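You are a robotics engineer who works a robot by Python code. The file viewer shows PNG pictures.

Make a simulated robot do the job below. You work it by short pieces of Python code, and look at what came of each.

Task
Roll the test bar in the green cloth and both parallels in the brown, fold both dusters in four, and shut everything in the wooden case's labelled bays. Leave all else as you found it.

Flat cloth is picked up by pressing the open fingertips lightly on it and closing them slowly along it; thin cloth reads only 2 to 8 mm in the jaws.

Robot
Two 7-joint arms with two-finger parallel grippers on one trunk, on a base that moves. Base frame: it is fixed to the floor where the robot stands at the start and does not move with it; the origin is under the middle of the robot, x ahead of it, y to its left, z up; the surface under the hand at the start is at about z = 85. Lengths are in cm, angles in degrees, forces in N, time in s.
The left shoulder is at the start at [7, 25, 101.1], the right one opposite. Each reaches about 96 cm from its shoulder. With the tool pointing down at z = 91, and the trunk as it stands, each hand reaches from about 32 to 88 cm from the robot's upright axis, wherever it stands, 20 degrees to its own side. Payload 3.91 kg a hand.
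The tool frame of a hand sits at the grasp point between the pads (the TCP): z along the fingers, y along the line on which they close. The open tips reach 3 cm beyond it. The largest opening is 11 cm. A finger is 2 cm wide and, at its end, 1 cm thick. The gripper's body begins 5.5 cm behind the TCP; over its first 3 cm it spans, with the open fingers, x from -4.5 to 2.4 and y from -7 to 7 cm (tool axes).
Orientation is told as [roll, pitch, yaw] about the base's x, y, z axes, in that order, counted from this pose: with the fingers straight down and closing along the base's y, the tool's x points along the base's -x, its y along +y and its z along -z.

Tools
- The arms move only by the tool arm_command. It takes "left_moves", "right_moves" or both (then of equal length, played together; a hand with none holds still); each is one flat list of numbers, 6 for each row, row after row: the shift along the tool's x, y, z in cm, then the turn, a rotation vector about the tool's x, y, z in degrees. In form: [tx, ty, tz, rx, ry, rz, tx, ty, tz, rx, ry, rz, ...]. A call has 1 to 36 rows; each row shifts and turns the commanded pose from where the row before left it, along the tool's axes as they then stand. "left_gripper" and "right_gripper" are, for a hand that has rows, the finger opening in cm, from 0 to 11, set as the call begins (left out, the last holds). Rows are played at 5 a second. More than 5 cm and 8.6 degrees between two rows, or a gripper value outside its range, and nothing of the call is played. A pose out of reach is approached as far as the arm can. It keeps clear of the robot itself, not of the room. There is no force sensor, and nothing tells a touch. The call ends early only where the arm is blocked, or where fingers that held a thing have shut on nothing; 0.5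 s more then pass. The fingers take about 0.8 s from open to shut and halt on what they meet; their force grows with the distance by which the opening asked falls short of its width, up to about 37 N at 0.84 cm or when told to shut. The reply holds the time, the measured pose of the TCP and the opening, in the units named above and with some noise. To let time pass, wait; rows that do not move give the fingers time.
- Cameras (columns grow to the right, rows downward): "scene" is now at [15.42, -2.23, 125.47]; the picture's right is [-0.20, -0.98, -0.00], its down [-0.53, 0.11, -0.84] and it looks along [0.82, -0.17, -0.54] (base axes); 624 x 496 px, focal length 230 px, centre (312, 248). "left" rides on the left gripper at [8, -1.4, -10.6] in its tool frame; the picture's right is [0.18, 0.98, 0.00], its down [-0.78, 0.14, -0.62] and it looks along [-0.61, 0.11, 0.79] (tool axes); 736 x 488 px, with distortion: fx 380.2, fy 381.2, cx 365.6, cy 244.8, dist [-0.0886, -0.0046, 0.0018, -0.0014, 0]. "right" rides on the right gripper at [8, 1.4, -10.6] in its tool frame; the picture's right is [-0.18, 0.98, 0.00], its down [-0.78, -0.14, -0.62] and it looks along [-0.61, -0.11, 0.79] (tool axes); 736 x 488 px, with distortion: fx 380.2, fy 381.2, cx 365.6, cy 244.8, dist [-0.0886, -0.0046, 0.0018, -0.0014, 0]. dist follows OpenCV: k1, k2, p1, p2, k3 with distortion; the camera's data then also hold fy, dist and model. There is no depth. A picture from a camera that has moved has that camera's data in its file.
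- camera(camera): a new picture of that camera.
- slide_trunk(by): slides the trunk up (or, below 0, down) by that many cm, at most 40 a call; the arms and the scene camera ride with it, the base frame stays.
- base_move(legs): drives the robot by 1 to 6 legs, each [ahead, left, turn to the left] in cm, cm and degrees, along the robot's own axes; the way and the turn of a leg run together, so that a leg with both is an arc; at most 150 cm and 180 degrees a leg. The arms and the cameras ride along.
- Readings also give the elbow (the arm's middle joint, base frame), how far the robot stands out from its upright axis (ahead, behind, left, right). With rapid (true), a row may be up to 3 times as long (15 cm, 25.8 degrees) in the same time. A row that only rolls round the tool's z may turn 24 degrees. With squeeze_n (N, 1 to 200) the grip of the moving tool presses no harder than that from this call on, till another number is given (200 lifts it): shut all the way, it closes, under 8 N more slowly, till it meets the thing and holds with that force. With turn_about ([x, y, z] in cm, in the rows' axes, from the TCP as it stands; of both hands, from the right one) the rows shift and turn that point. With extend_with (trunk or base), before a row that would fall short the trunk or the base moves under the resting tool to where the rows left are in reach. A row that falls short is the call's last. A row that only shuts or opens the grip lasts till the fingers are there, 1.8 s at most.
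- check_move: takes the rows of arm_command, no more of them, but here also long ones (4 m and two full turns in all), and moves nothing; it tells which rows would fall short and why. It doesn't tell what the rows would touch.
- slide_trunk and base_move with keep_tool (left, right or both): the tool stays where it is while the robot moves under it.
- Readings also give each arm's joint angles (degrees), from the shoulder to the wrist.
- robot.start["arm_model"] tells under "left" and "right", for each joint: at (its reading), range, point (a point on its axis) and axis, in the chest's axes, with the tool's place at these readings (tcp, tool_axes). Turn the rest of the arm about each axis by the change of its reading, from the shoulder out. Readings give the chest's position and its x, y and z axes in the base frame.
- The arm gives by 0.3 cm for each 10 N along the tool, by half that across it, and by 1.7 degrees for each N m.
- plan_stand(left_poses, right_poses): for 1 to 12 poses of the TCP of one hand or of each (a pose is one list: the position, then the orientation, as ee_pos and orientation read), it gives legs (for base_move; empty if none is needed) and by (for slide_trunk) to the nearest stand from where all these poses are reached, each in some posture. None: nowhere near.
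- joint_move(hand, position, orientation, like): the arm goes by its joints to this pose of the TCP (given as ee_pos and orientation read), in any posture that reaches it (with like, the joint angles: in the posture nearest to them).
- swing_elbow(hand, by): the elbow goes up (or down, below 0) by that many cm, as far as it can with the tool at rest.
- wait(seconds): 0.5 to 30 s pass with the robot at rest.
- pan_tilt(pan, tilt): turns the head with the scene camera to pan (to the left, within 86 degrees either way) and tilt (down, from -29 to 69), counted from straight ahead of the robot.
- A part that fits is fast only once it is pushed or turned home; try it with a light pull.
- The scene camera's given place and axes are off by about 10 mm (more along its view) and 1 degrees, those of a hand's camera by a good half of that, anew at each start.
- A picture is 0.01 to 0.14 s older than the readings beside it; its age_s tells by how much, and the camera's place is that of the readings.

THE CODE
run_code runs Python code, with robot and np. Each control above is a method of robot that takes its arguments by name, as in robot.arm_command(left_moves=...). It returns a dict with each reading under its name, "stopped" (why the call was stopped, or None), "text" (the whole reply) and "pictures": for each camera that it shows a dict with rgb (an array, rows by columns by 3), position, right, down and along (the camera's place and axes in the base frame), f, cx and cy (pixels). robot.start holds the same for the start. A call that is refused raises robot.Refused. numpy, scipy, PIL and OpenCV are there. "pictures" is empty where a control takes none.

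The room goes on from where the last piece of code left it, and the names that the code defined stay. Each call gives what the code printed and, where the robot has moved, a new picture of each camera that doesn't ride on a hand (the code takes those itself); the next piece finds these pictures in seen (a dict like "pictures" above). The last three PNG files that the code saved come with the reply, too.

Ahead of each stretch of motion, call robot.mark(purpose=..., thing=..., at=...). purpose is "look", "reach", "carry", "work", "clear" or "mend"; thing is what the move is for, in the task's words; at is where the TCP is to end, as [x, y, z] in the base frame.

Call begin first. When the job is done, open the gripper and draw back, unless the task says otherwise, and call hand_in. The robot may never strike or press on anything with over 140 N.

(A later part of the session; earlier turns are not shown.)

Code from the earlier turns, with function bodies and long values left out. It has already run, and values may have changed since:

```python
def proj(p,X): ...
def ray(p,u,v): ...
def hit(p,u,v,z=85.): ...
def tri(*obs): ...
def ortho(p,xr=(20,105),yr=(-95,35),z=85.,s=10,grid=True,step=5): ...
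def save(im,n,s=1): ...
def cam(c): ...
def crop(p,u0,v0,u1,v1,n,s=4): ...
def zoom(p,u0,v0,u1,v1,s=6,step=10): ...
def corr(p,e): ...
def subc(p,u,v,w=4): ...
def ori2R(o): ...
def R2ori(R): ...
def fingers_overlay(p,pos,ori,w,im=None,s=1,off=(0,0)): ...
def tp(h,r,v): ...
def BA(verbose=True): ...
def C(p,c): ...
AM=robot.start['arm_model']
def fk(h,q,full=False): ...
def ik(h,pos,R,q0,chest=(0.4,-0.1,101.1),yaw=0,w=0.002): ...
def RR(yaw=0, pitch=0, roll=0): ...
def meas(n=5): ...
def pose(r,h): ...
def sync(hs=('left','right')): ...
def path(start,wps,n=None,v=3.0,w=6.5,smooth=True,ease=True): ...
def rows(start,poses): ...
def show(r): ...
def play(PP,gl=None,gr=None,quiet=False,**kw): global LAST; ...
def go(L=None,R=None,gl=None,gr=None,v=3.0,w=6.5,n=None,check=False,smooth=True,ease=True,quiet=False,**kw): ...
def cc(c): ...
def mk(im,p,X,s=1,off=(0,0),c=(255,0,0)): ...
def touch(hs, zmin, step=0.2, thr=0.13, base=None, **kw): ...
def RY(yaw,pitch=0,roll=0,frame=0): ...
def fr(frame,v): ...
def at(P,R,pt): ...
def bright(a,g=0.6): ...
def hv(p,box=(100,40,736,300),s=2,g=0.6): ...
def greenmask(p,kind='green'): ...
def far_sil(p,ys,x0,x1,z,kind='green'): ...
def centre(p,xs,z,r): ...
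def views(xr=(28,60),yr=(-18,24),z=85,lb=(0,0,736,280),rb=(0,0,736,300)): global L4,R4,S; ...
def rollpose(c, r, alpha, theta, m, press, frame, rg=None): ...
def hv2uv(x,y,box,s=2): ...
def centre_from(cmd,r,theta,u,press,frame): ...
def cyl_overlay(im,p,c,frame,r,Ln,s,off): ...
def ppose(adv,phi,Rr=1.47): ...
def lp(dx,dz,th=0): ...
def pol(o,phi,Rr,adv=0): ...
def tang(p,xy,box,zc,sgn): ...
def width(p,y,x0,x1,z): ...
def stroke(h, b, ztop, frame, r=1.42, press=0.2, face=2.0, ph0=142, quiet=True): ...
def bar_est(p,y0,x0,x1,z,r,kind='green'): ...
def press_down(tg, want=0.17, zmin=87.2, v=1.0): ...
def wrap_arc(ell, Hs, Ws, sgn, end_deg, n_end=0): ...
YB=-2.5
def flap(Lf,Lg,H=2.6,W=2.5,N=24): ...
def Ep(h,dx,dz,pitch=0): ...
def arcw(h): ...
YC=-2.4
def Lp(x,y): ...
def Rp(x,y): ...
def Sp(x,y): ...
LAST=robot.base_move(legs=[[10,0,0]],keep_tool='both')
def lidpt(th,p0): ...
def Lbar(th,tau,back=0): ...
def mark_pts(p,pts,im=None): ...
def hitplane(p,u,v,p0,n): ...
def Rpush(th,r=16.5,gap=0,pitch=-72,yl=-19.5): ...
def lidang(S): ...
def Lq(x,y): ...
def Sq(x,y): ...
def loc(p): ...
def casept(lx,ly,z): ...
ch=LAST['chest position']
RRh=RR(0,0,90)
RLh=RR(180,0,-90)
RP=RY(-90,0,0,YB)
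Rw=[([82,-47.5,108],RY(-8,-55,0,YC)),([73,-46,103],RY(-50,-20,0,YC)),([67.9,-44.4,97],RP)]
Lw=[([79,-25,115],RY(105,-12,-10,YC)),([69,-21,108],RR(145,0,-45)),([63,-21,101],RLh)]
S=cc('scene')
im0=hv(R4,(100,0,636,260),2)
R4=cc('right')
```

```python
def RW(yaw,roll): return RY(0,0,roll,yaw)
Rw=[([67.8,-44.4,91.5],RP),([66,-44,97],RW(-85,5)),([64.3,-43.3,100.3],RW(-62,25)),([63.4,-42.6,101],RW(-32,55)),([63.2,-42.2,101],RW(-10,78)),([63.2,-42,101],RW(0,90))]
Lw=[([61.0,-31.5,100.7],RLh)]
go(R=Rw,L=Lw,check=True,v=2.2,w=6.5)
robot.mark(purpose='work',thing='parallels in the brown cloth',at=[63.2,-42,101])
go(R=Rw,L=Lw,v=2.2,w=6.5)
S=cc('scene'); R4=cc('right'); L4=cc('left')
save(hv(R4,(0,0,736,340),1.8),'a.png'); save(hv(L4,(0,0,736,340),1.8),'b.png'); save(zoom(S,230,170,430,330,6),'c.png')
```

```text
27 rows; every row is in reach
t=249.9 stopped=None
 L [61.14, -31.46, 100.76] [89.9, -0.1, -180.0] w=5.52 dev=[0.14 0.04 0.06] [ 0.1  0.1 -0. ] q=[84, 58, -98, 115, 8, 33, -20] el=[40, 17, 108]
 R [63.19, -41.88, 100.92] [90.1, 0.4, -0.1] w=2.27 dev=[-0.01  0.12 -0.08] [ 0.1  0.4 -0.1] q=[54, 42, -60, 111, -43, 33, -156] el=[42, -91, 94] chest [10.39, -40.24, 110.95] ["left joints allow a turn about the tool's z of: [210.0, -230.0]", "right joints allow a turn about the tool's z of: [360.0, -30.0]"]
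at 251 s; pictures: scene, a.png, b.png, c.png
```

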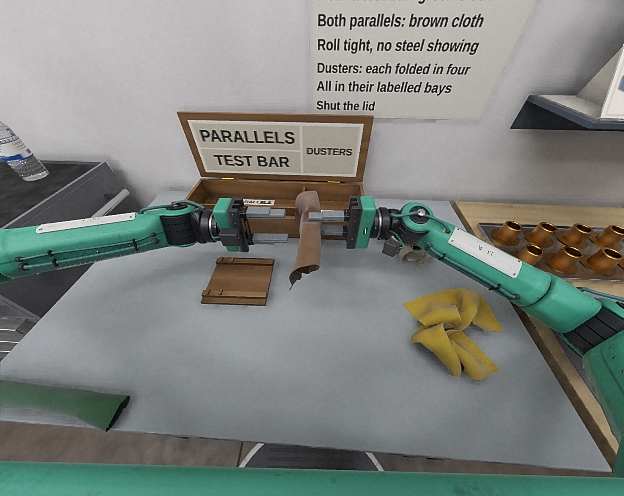

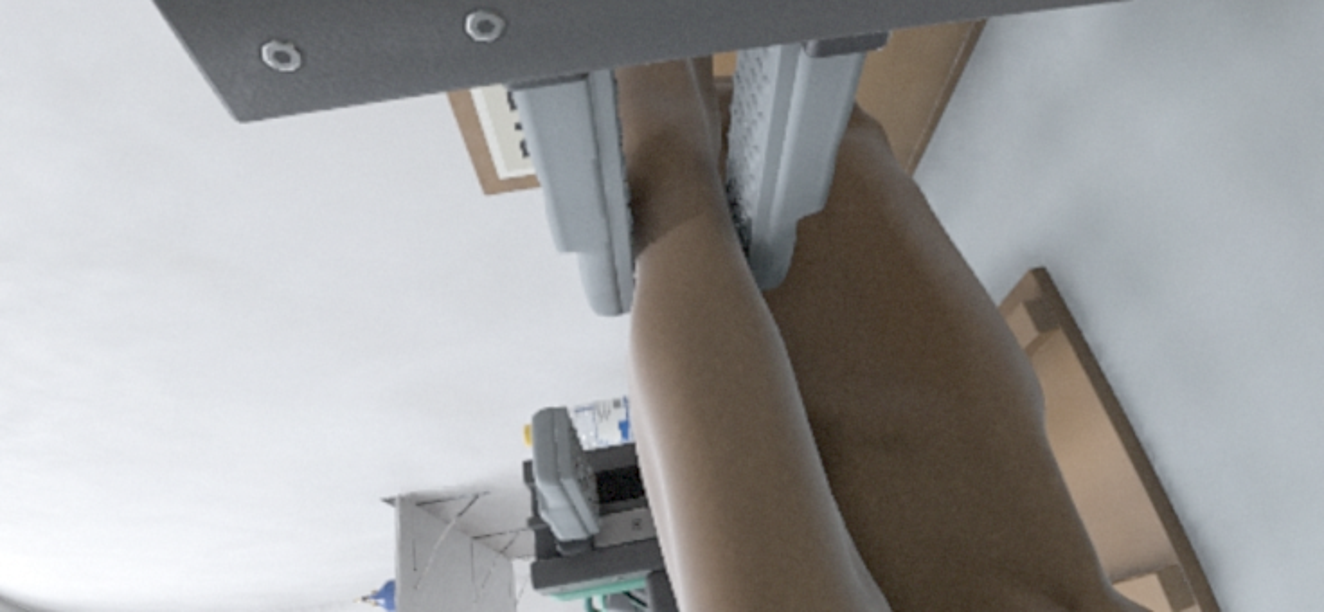

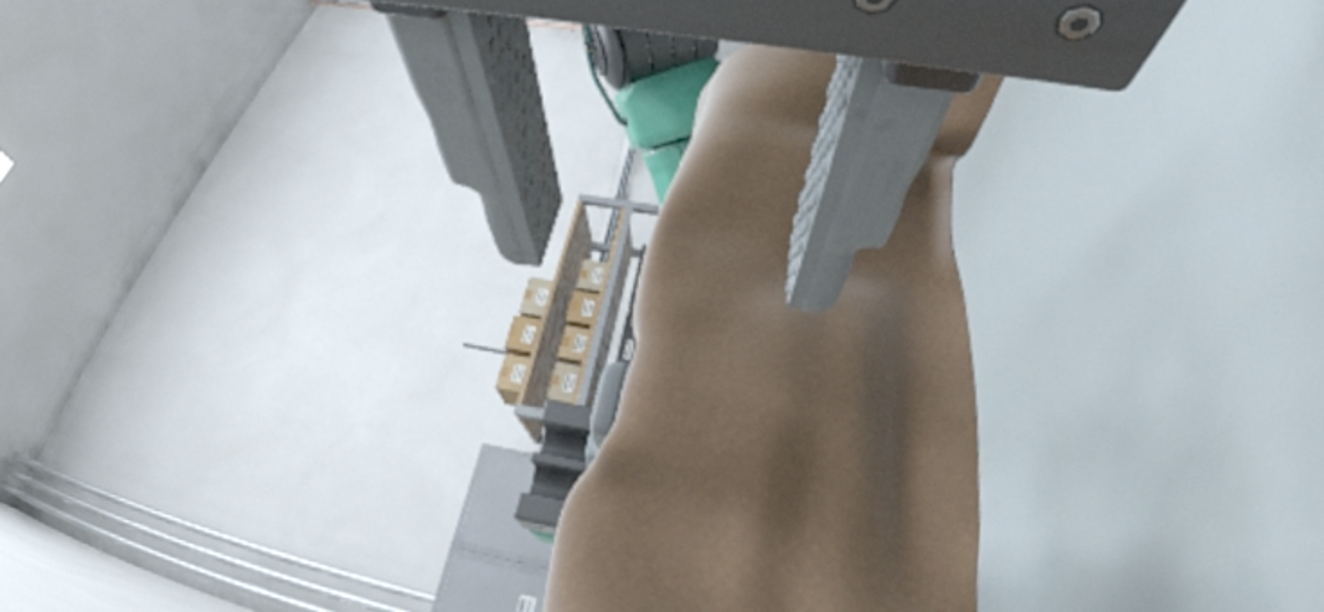

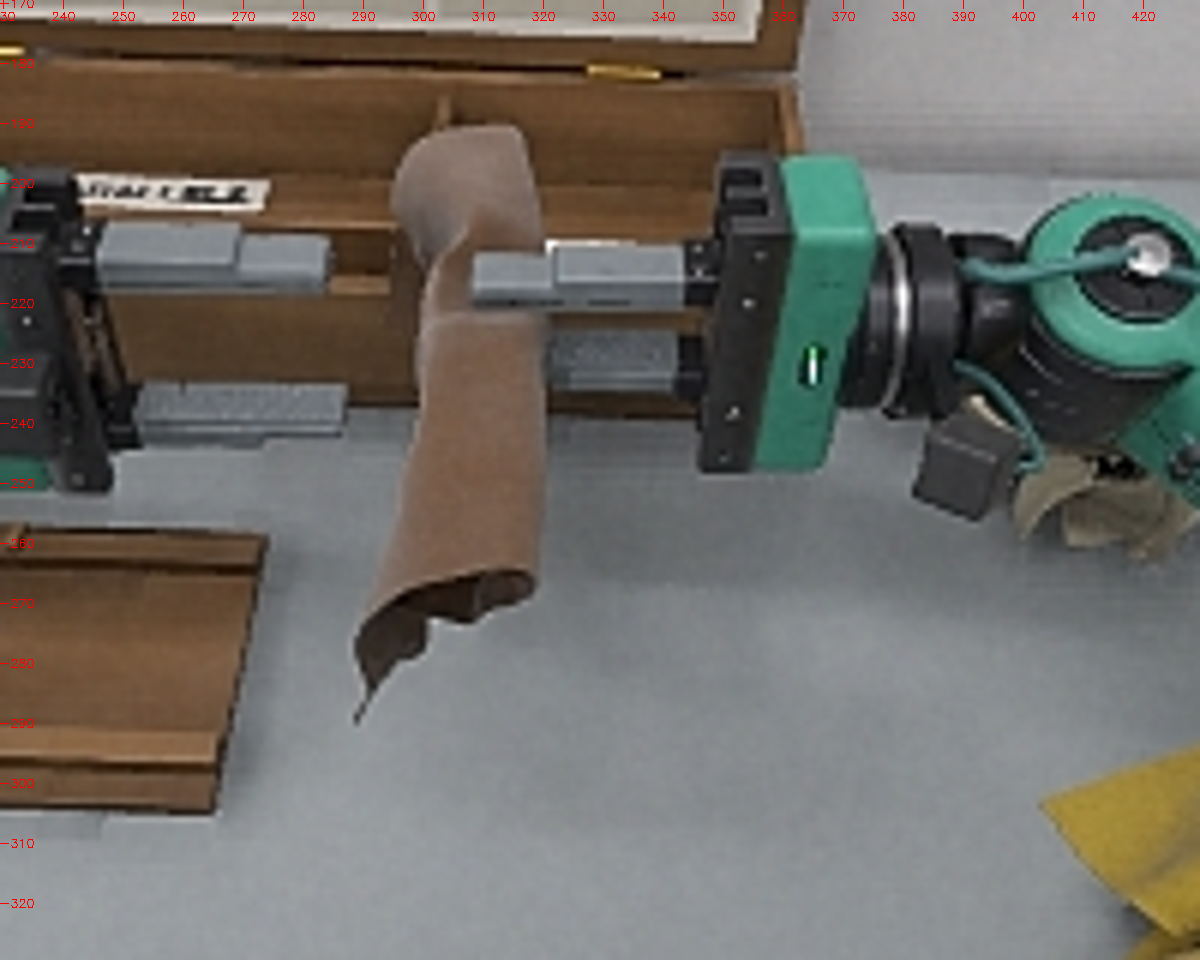

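```python
def ov(p,box,s,hands):
    im=zoom(p,*box,s=s); 
    for h in hands: im=fingers_overlay(p,np.array(LAST[h+'_ee_pos']),LAST[h+'_orientation'],LAST[h+'_width'],im=im,s=s,off=np.array(box[:2]))
    return im
a=ov(R4,(300,10,480,200),5,('left','right')); b=ov(L4,(330,30,510,220),5,('left','right'))
save(np.hstack([bright(a,0.7),bright(b,0.7)]),'a.png')
save(ov(S,(235,195,360,255),10,('left','right')),'b.png')
```

```text
at 251 s; pictures: a.png, b.png
```

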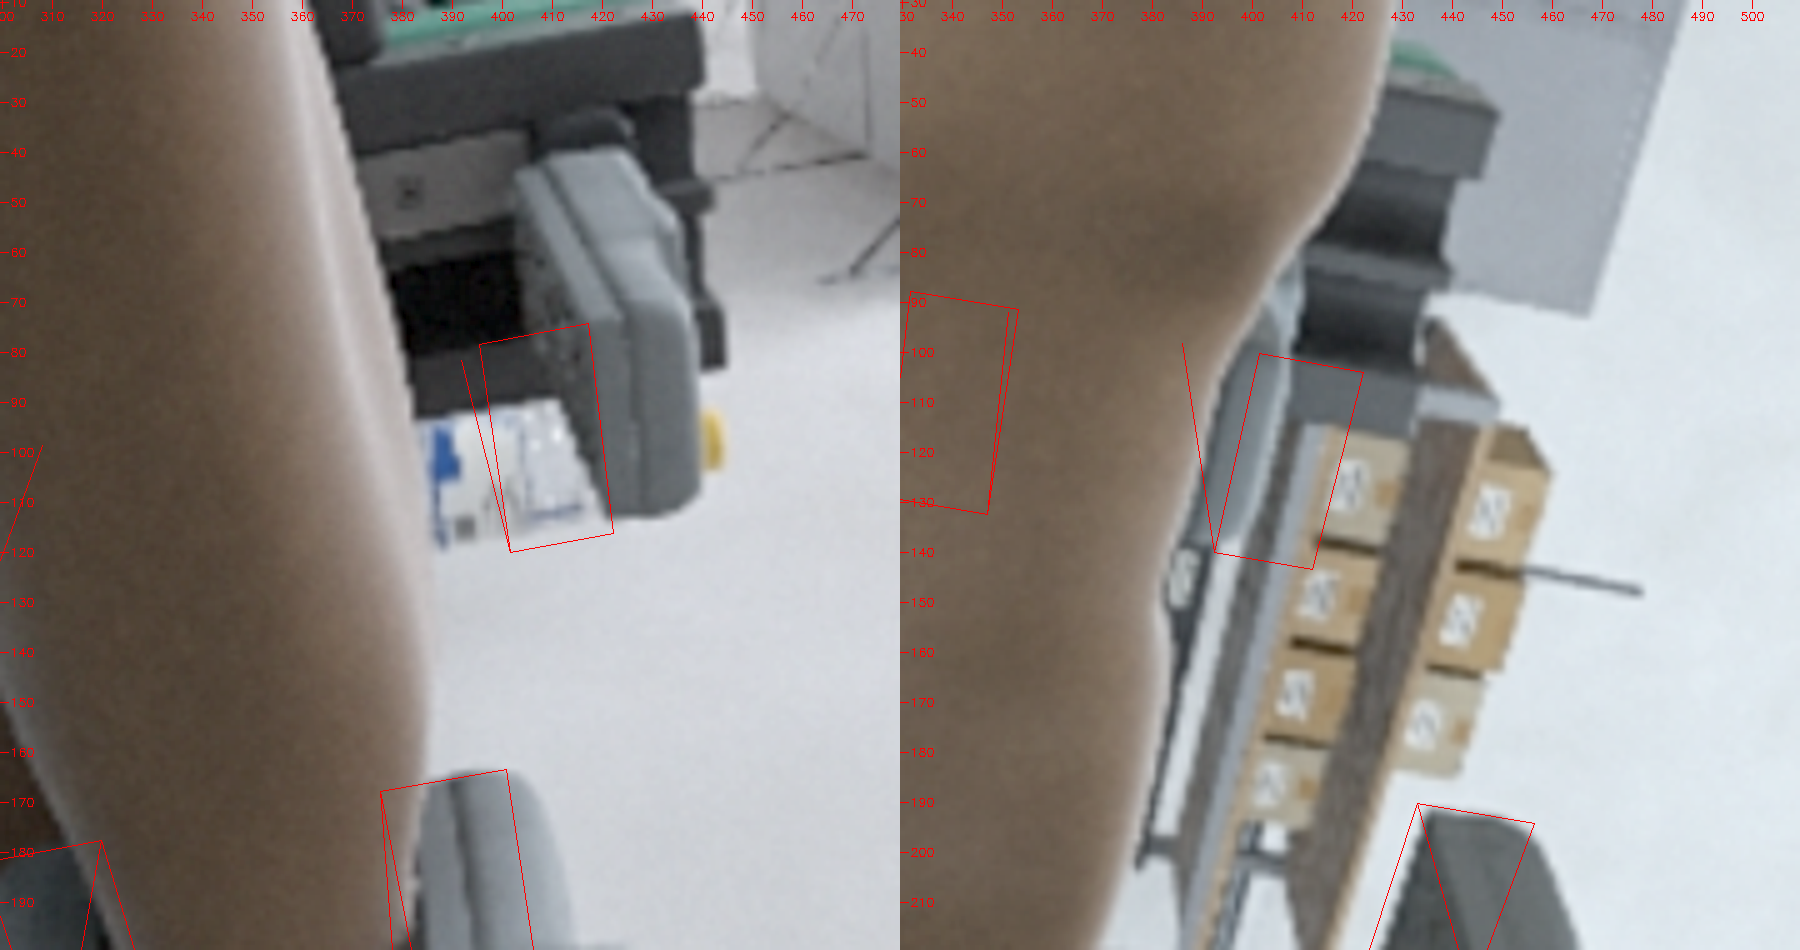

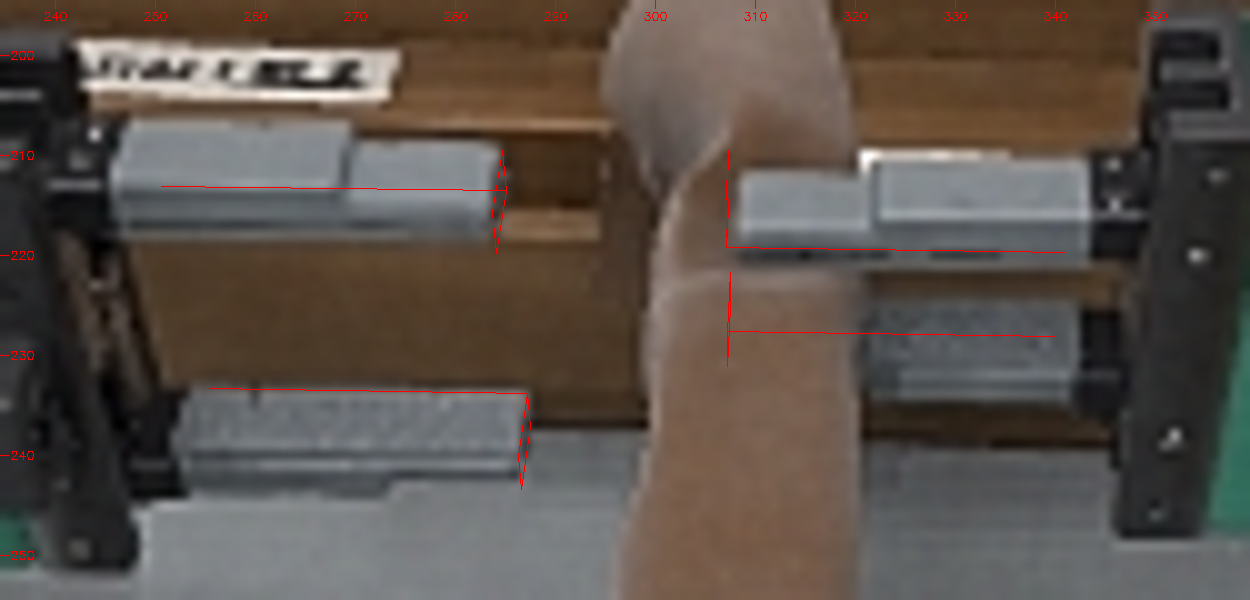

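```python
Lw=[([61.03,-34.0,100.25],RLh),([61.03,-38.3,100.2],RLh)]
go(L=Lw,v=1.2,check=True)
robot.mark(purpose='reach',thing='parallels in the brown cloth',at=[61.03,-38.3,100.2])
go(L=Lw,v=1.2)
S=cc('scene'); R4=cc('right'); L4=cc('left')
save(np.vstack([hv(R4,(100,0,636,260),2),hv(L4,(100,0,636,260),2)]),'a.png'); save(zoom(S,250,180,380,300,8),'c.png')
```

```text
7 rows; every row is in reach
t=252.2 stopped=None
 L [61.22, -38.36, 100.22] [89.8, -0.1, -180.0] w=5.52 dev=[ 0.19 -0.06  0.02] [ 0.2  0.1 -0. ] q=[81, 49, -96, 114, 9, 25, -22] el=[45, 13, 107]
 R [63.23, -41.95, 100.91] [90.1, 0.4, -0.1] w=2.24 dev=[ 0.03  0.05 -0.09] [ 0.1  0.4 -0.1] q=[54, 42, -59, 111, -43, 33, -157] el=[42, -91, 94] chest [10.39, -40.3, 111.16] ["left joints allow a turn about the tool's z of: [210.0, -240.0]"]
at 253 s; pictures: scene, a.png, c.png
```

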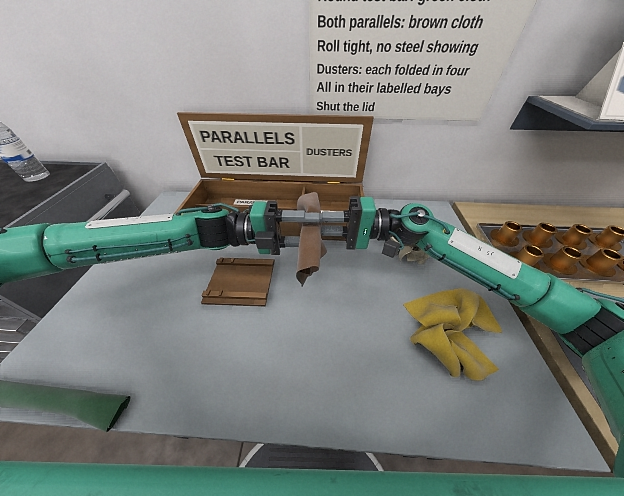

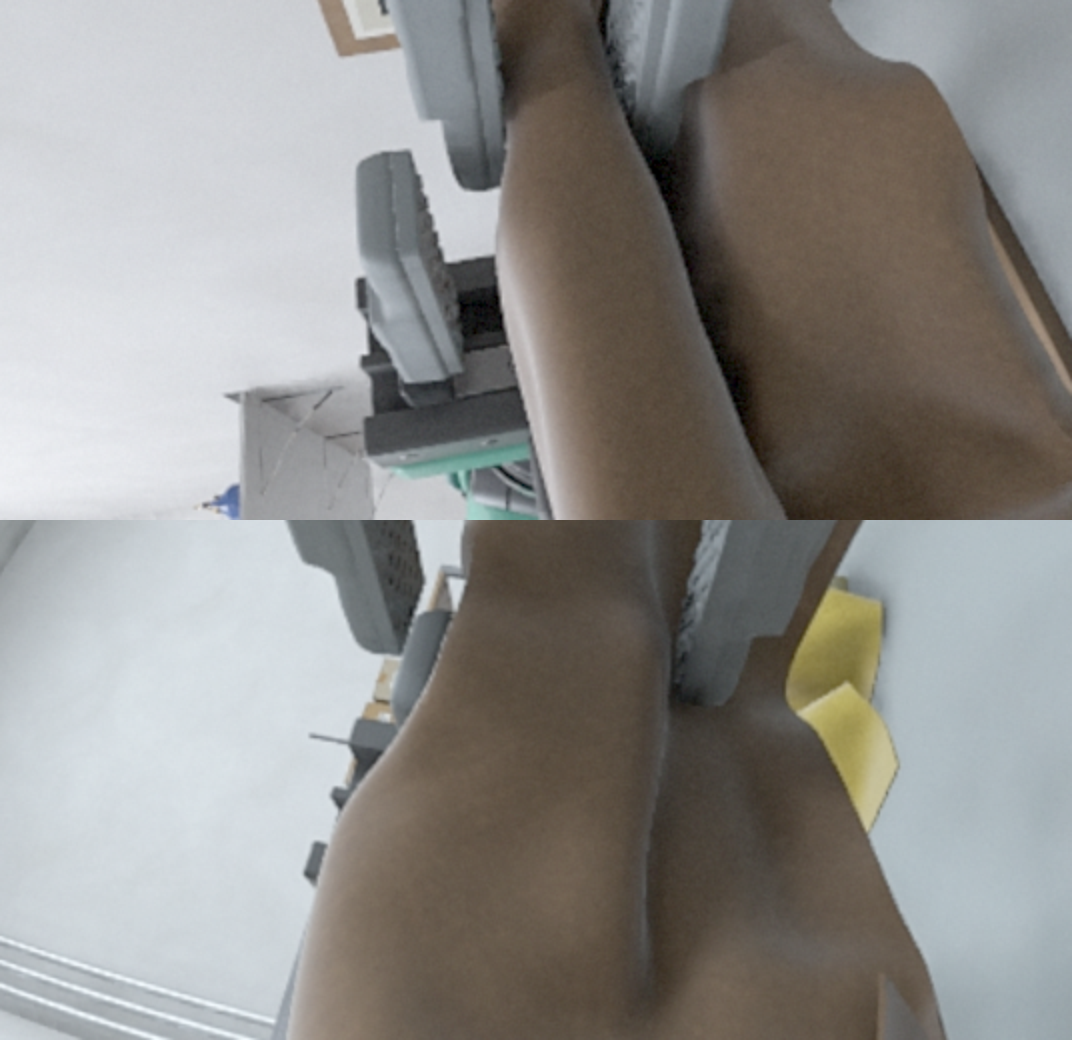

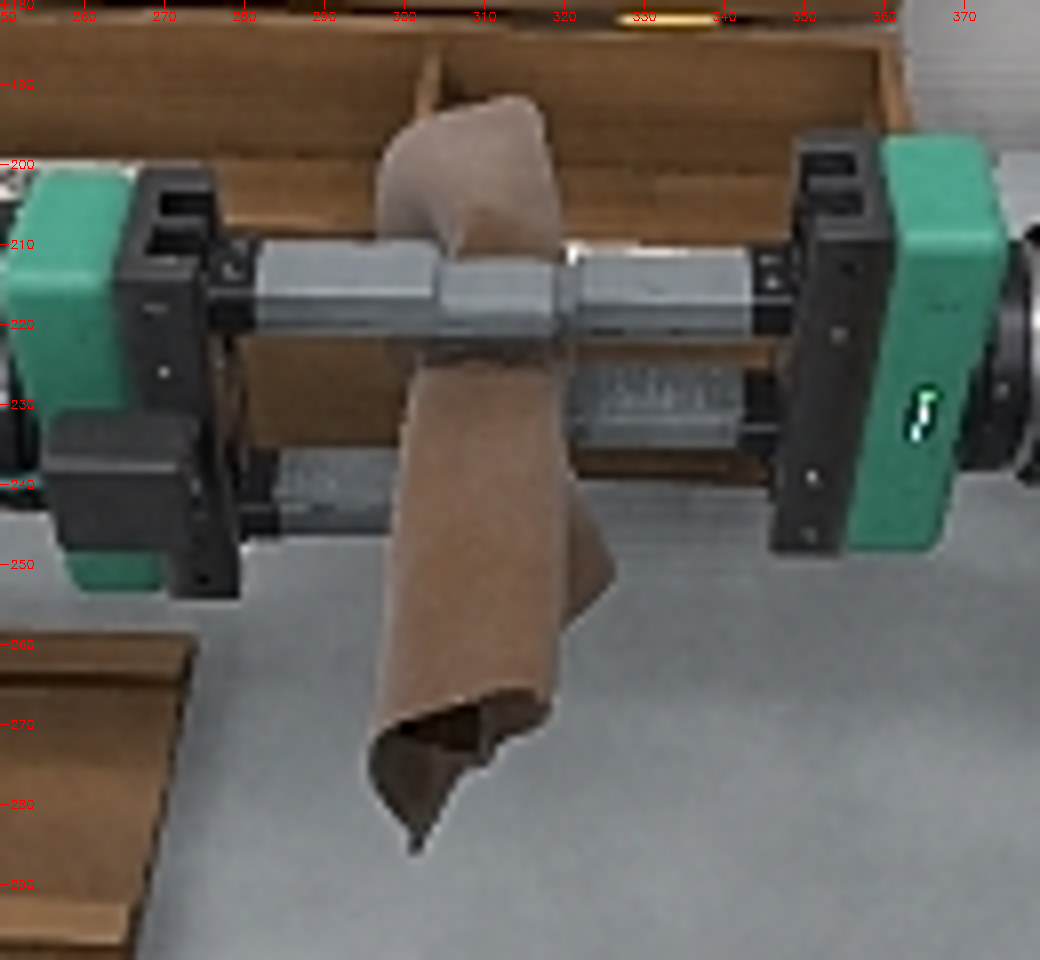

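```python
robot.mark(purpose='work',thing='parallels in the brown cloth',at=[60.8,-38.4,100.2])
go(L=[([60.8,-38.4,100.2],RLh)],gl=0,n=5,squeeze_n=200)
S=cc('scene'); R4=cc('right'); L4=cc('left')
save(np.vstack([hv(R4,(100,0,636,260),2),hv(L4,(100,0,636,260),2)]),'a.png'); save(zoom(S,250,180,380,300,8),'c.png')
```

```text
t=254.1 stopped=None
 L [61.12, -38.41, 99.93] [89.1, -0.3, -179.8] w=3.61 dev=[ 0.32 -0.01 -0.27] [0.9 0.3 0.2] q=[82, 49, -97, 114, 9, 24, -22] el=[45, 13, 107]
 R [63.11, -41.93, 101.35] [90.1, 0.4, 0.0] w=2.24 dev=[-0.09  0.07  0.35] [ 0.1  0.4 -0. ] q=[54, 42, -60, 111, -43, 33, -156] el=[42, -91, 94] chest [10.38, -40.28, 111.16] ["left joints allow a turn about the tool's z of: [210.0, -240.0]"]
at 254 s; pictures: scene, a.png, c.png
```

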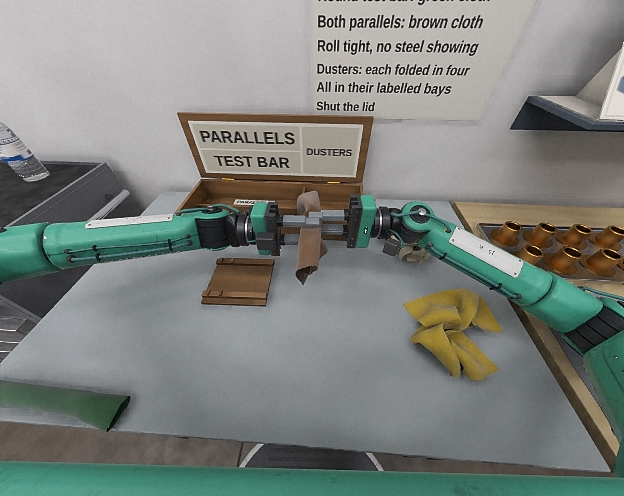

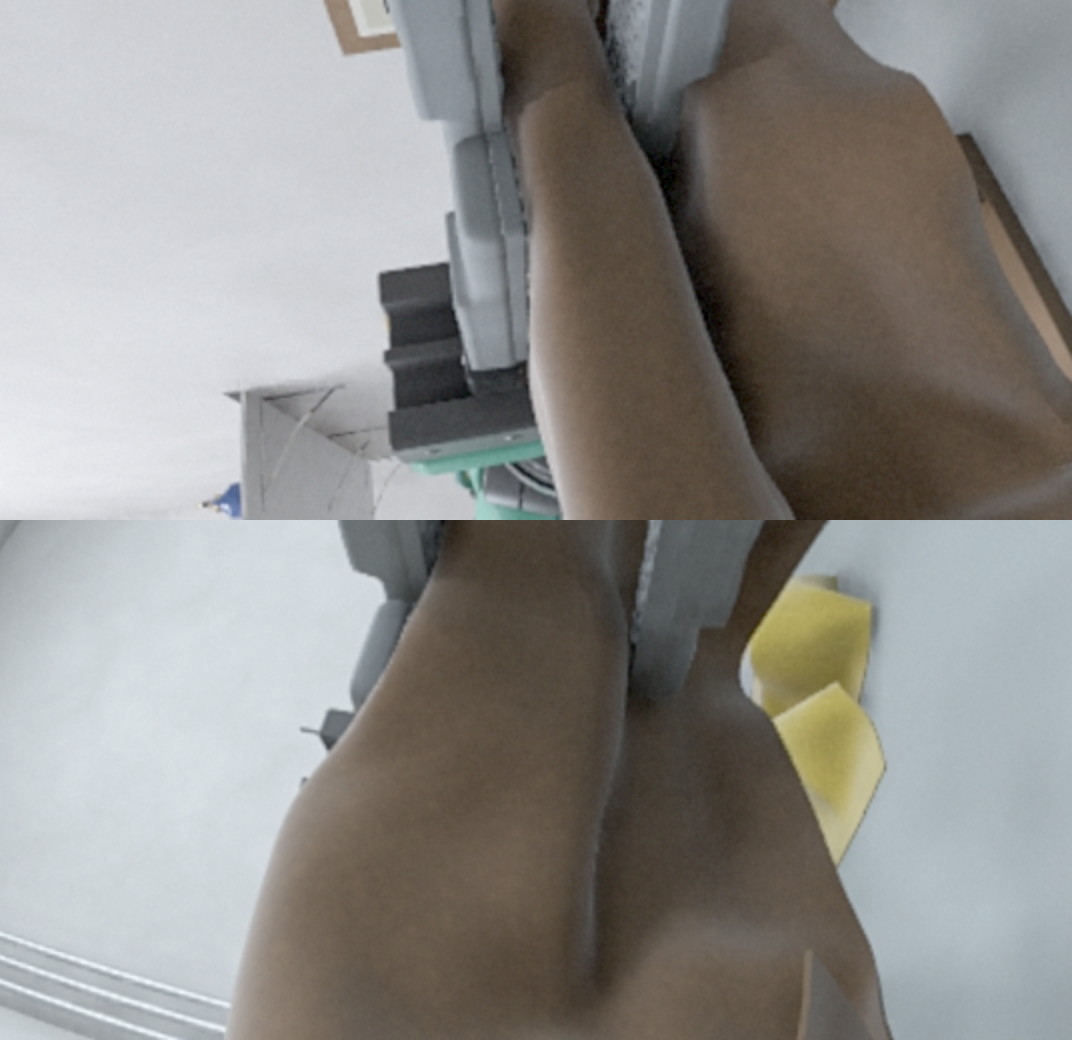

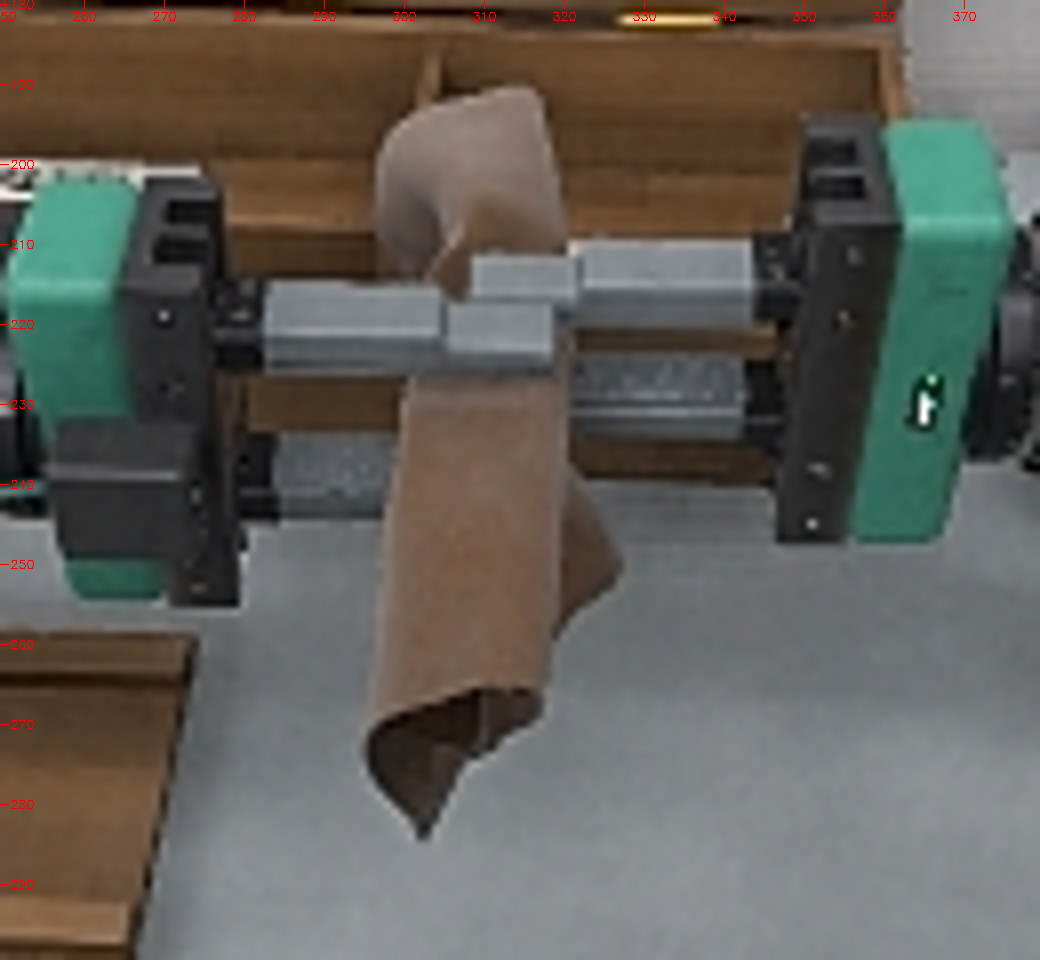

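```python
robot.mark(purpose='mend',thing='parallels in the brown cloth',at=[60.3,-38.4,100.25])
go(L=[],gl=4.8,n=2,quiet=True)
go(L=[([60.25,-38.4,100.25],RLh)],n=2)
go(L=[],gl=0,n=1,squeeze_n=200)
S=cc('scene'); R4=cc('right'); L4=cc('left')
save(np.vstack([hv(R4,(100,0,636,260),2),hv(L4,(100,0,636,260),2)]),'a.png'); save(zoom(S,250,180,380,300,8),'c.png')
```

```text
t=255.8 stopped=None
 L [60.42, -38.45, 100.28] [90.1, -0.3, -179.8] w=4.79 dev=[ 0.17 -0.05  0.03] [-0.1  0.3  0.2] q=[81, 49, -96, 116, 10, 24, -22] el=[44, 14, 107]
 R [63.19, -41.92, 100.92] [90.1, 0.4, -0.1] w=2.24 dev=[-0.01  0.08 -0.08] [ 0.1  0.4 -0.1] q=[54, 42, -59, 111, -43, 33, -157] el=[42, -91, 94] chest [10.37, -40.28, 111.16] ["left joints allow a turn about the tool's z of: [210.0, -240.0]"]
t=256.8 stopped=None
 L [60.47, -38.43, 100.2] [90.0, -0.1, -179.8] w=2.3 dev=[ 0.22 -0.03 -0.05] [-0.   0.1  0.2] q=[81, 49, -96, 116, 9, 24, -22] el=[44, 14, 107]
 R [63.24, -41.92, 100.97] [90.2, 0.5, -0.2] w=2.24 dev=[ 0.04  0.08 -0.03] [ 0.2  0.5 -0.2] q=[54, 42, -59, 111, -43, 33, -157] el=[42, -91, 94] chest [10.38, -40.28, 111.16] ["left joints allow a turn about the tool's z of: [210.0, -240.0]"]
at 257 s; pictures: scene, a.png, c.png
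```

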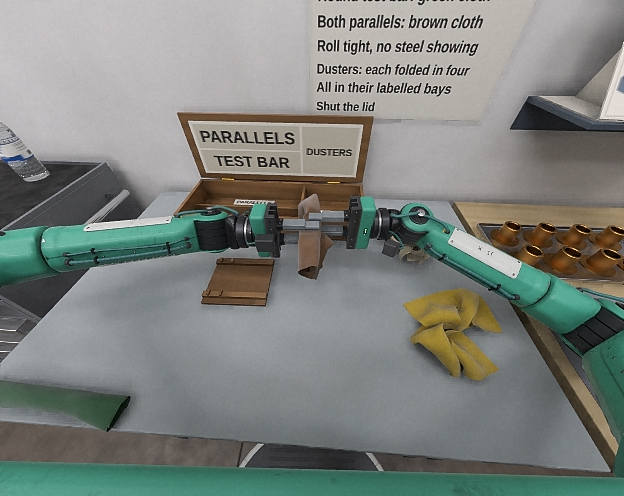

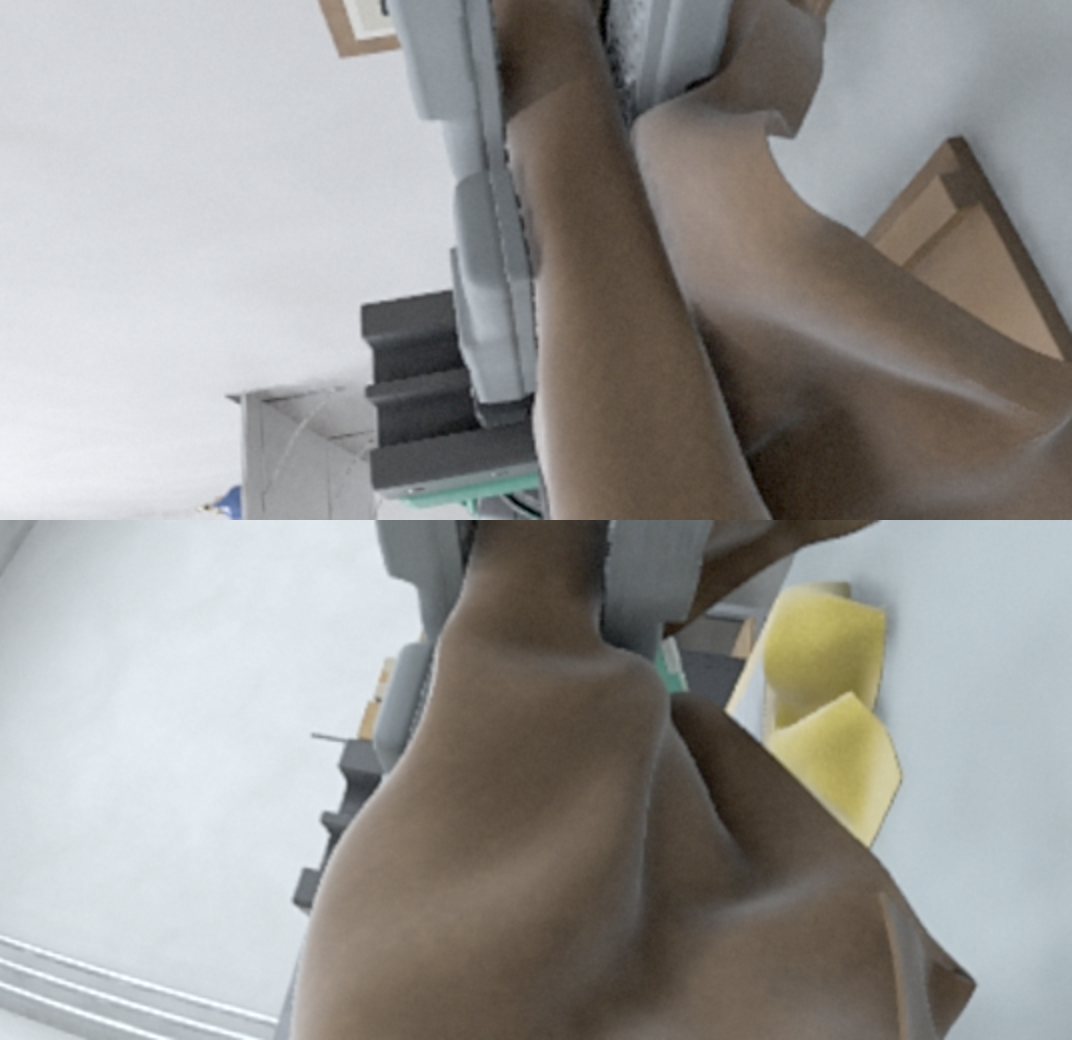

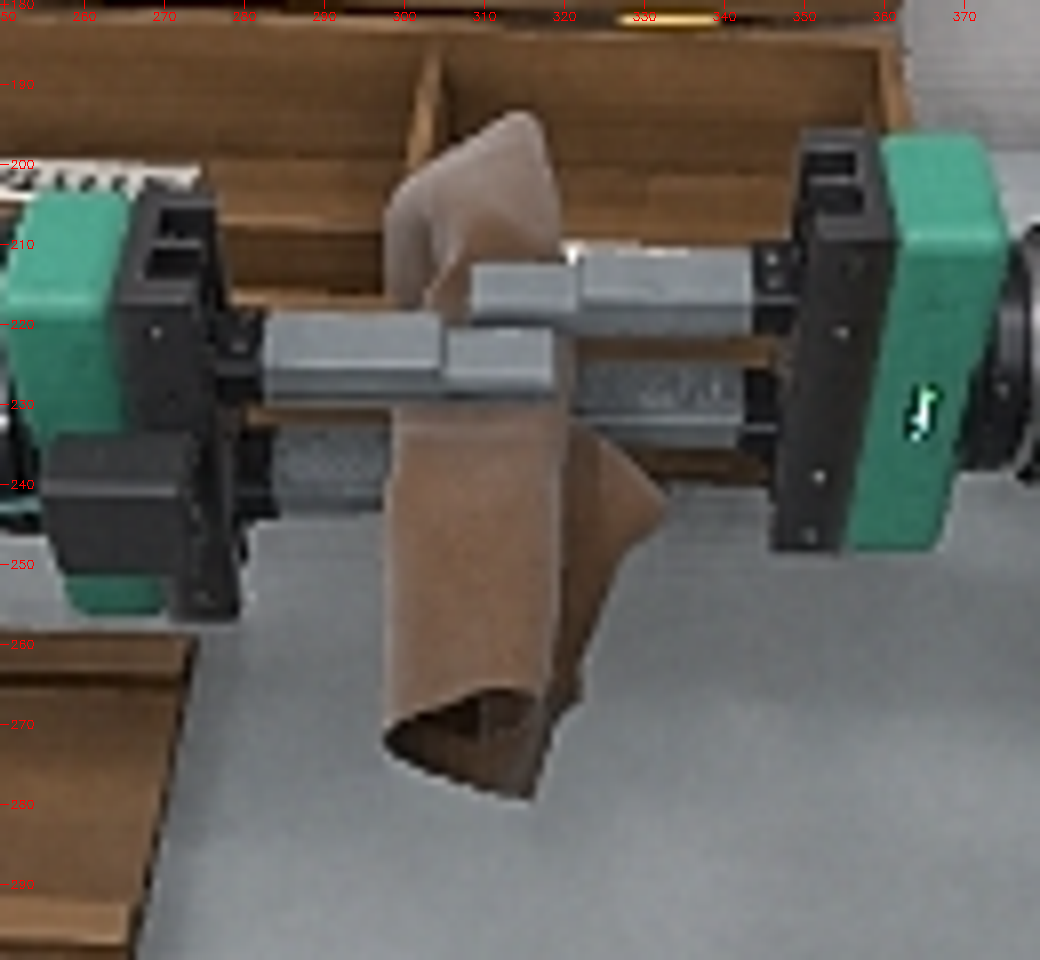

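```python
robot.mark(purpose='clear',thing='parallels in the brown cloth',at=[63.5,-48,101.3])
go(R=[],gr=2.95,n=2,quiet=True)
go(R=[([63.35,-44,101.0],None),([63.5,-48,101.3],None)],v=1.5)
S=cc('scene'); R4=cc('right'); L4=cc('left')
save(np.vstack([hv(R4,(100,0,636,260),2),hv(L4,(100,0,636,260),2)]),'a.png'); save(zoom(S,250,180,380,300,8),'c.png')
```

```text
t=259.5 stopped=None
 L [60.41, -38.48, 100.18] [89.9, -0.3, -179.7] w=2.3 dev=[ 0.16 -0.08 -0.07] [0.1 0.3 0.3] q=[81, 49, -96, 116, 9, 24, -22] el=[44, 14, 107]
 R [63.55, -47.96, 101.23] [90.1, 0.2, -0.2] w=2.94 dev=[ 0.05  0.04 -0.07] [ 0.1  0.2 -0.2] q=[48, 47, -51, 111, -40, 41, -158] el=[39, -94, 93] chest [10.38, -40.32, 111.09] ["right joints allow a turn about the tool's z of: [360.0, -30.0]"]
at 259 s; pictures: scene, a.png, c.png
```

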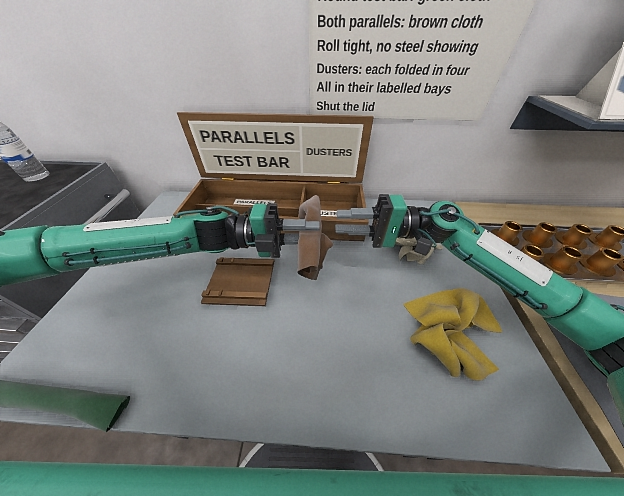

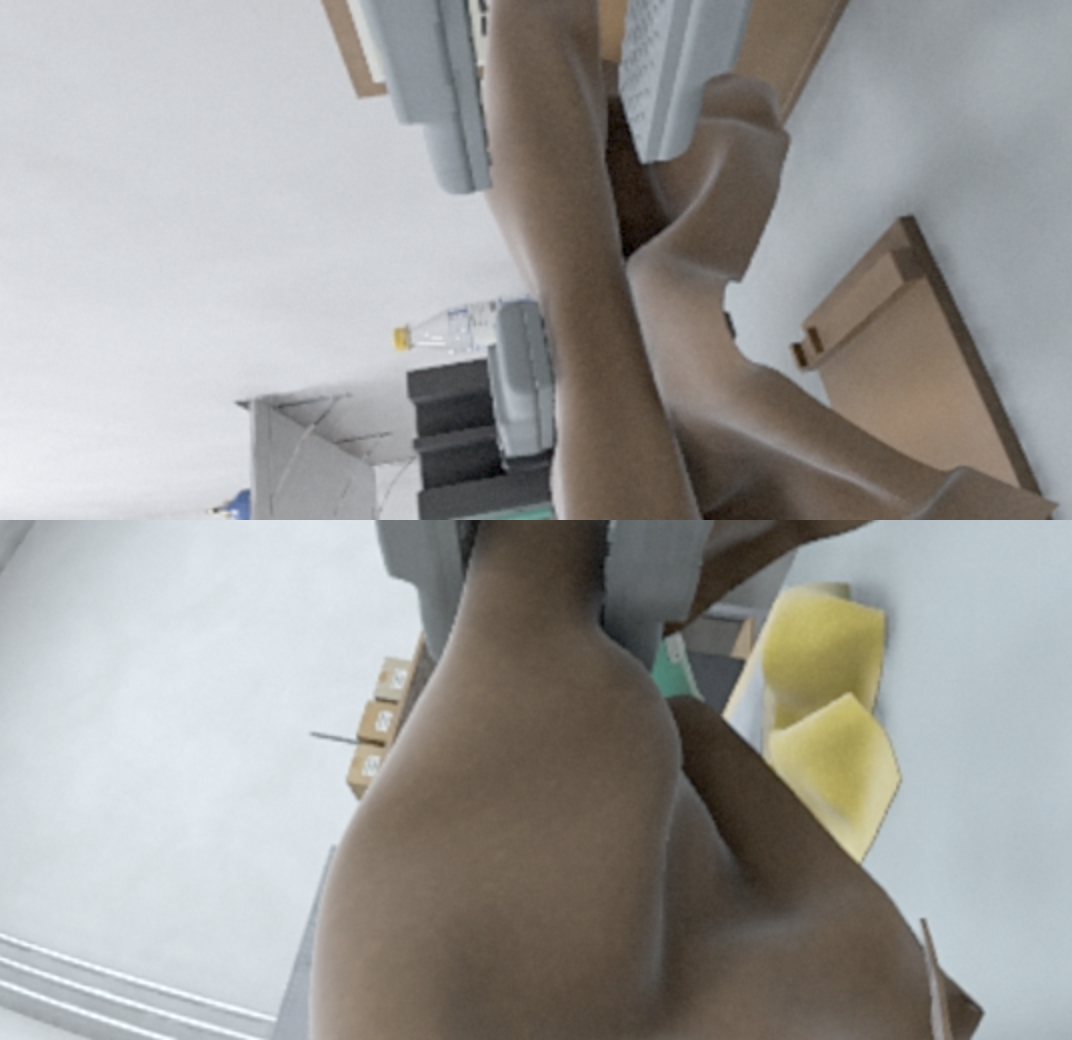

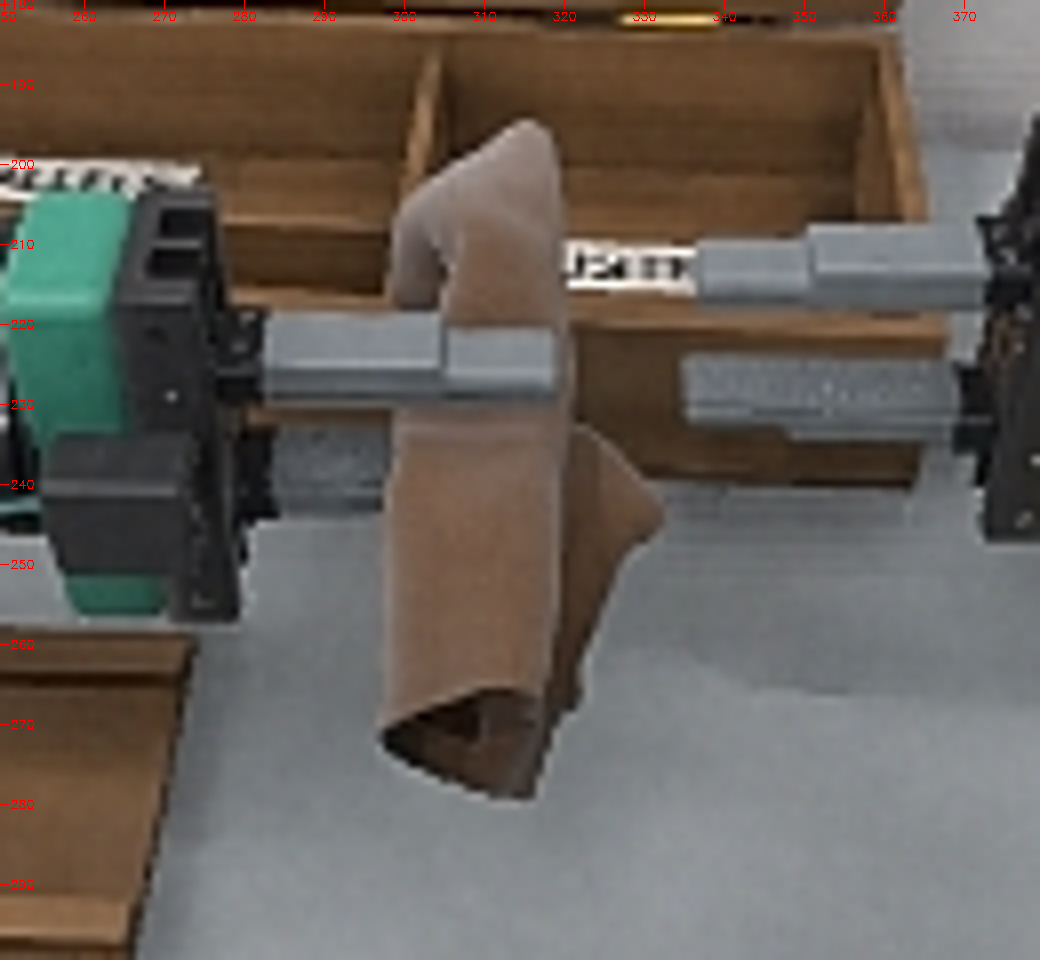

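```python
def LW(psi,roll): return RY(180,0,roll,psi)
Lw=[([61,-37,101],LW(-8,-75)),([63,-32,102],LW(-35,-45)),([66,-24,102],LW(-68,-15)),([69.5,-16.5,101.5],LW(-92.4,3))]
Rw=[([63,-50.5,104.5],RW(0,75)),([60,-57,108],RW(0,42)),([54,-64,107],RW(0,12)),([52,-66,106],RW(0,0))]
go(L=Lw,R=Rw,v=2.4,w=6,check=True)
robot.mark(purpose='carry',thing='parallels in the brown cloth',at=[69.5,-16.5,101.5])
go(L=Lw,R=Rw,v=2.4,w=6)
S=cc('scene'); R4=cc('right'); L4=cc('left')
save(hv(L4,(0,0,736,300),1.8),'a.png'); save(hv(R4,(0,0,736,400),1.8),'b.png'); save(zoom(S,130,150,330,290,6),'c.png')
```

```text
27 rows; every row is in reach
t=265.5 stopped=None
 L [69.69, -16.53, 101.44] [-3.1, -0.1, 87.7] w=2.3 dev=[ 0.19 -0.03 -0.06] [ 0.1 -0.1  0.1] q=[125, 41, -124, 101, -69, 75, -42] el=[43, 10, 128]
 R [52.0, -65.98, 106.05] [-0.1, -0.1, 0.1] w=2.94 dev=[0.   0.02 0.05] [-0.1 -0.1  0.1] q=[98, 60, -74, 128, -72, 105, -109] el=[38, -99, 115] chest [10.39, -40.32, 111.2] ["left joints allow a turn about the tool's z of: [130.0, -220.0]", "right joints allow a turn about the tool's z of: [280.0, -60.0]"]
at 266 s; pictures: scene, a.png, b.png, c.png
```

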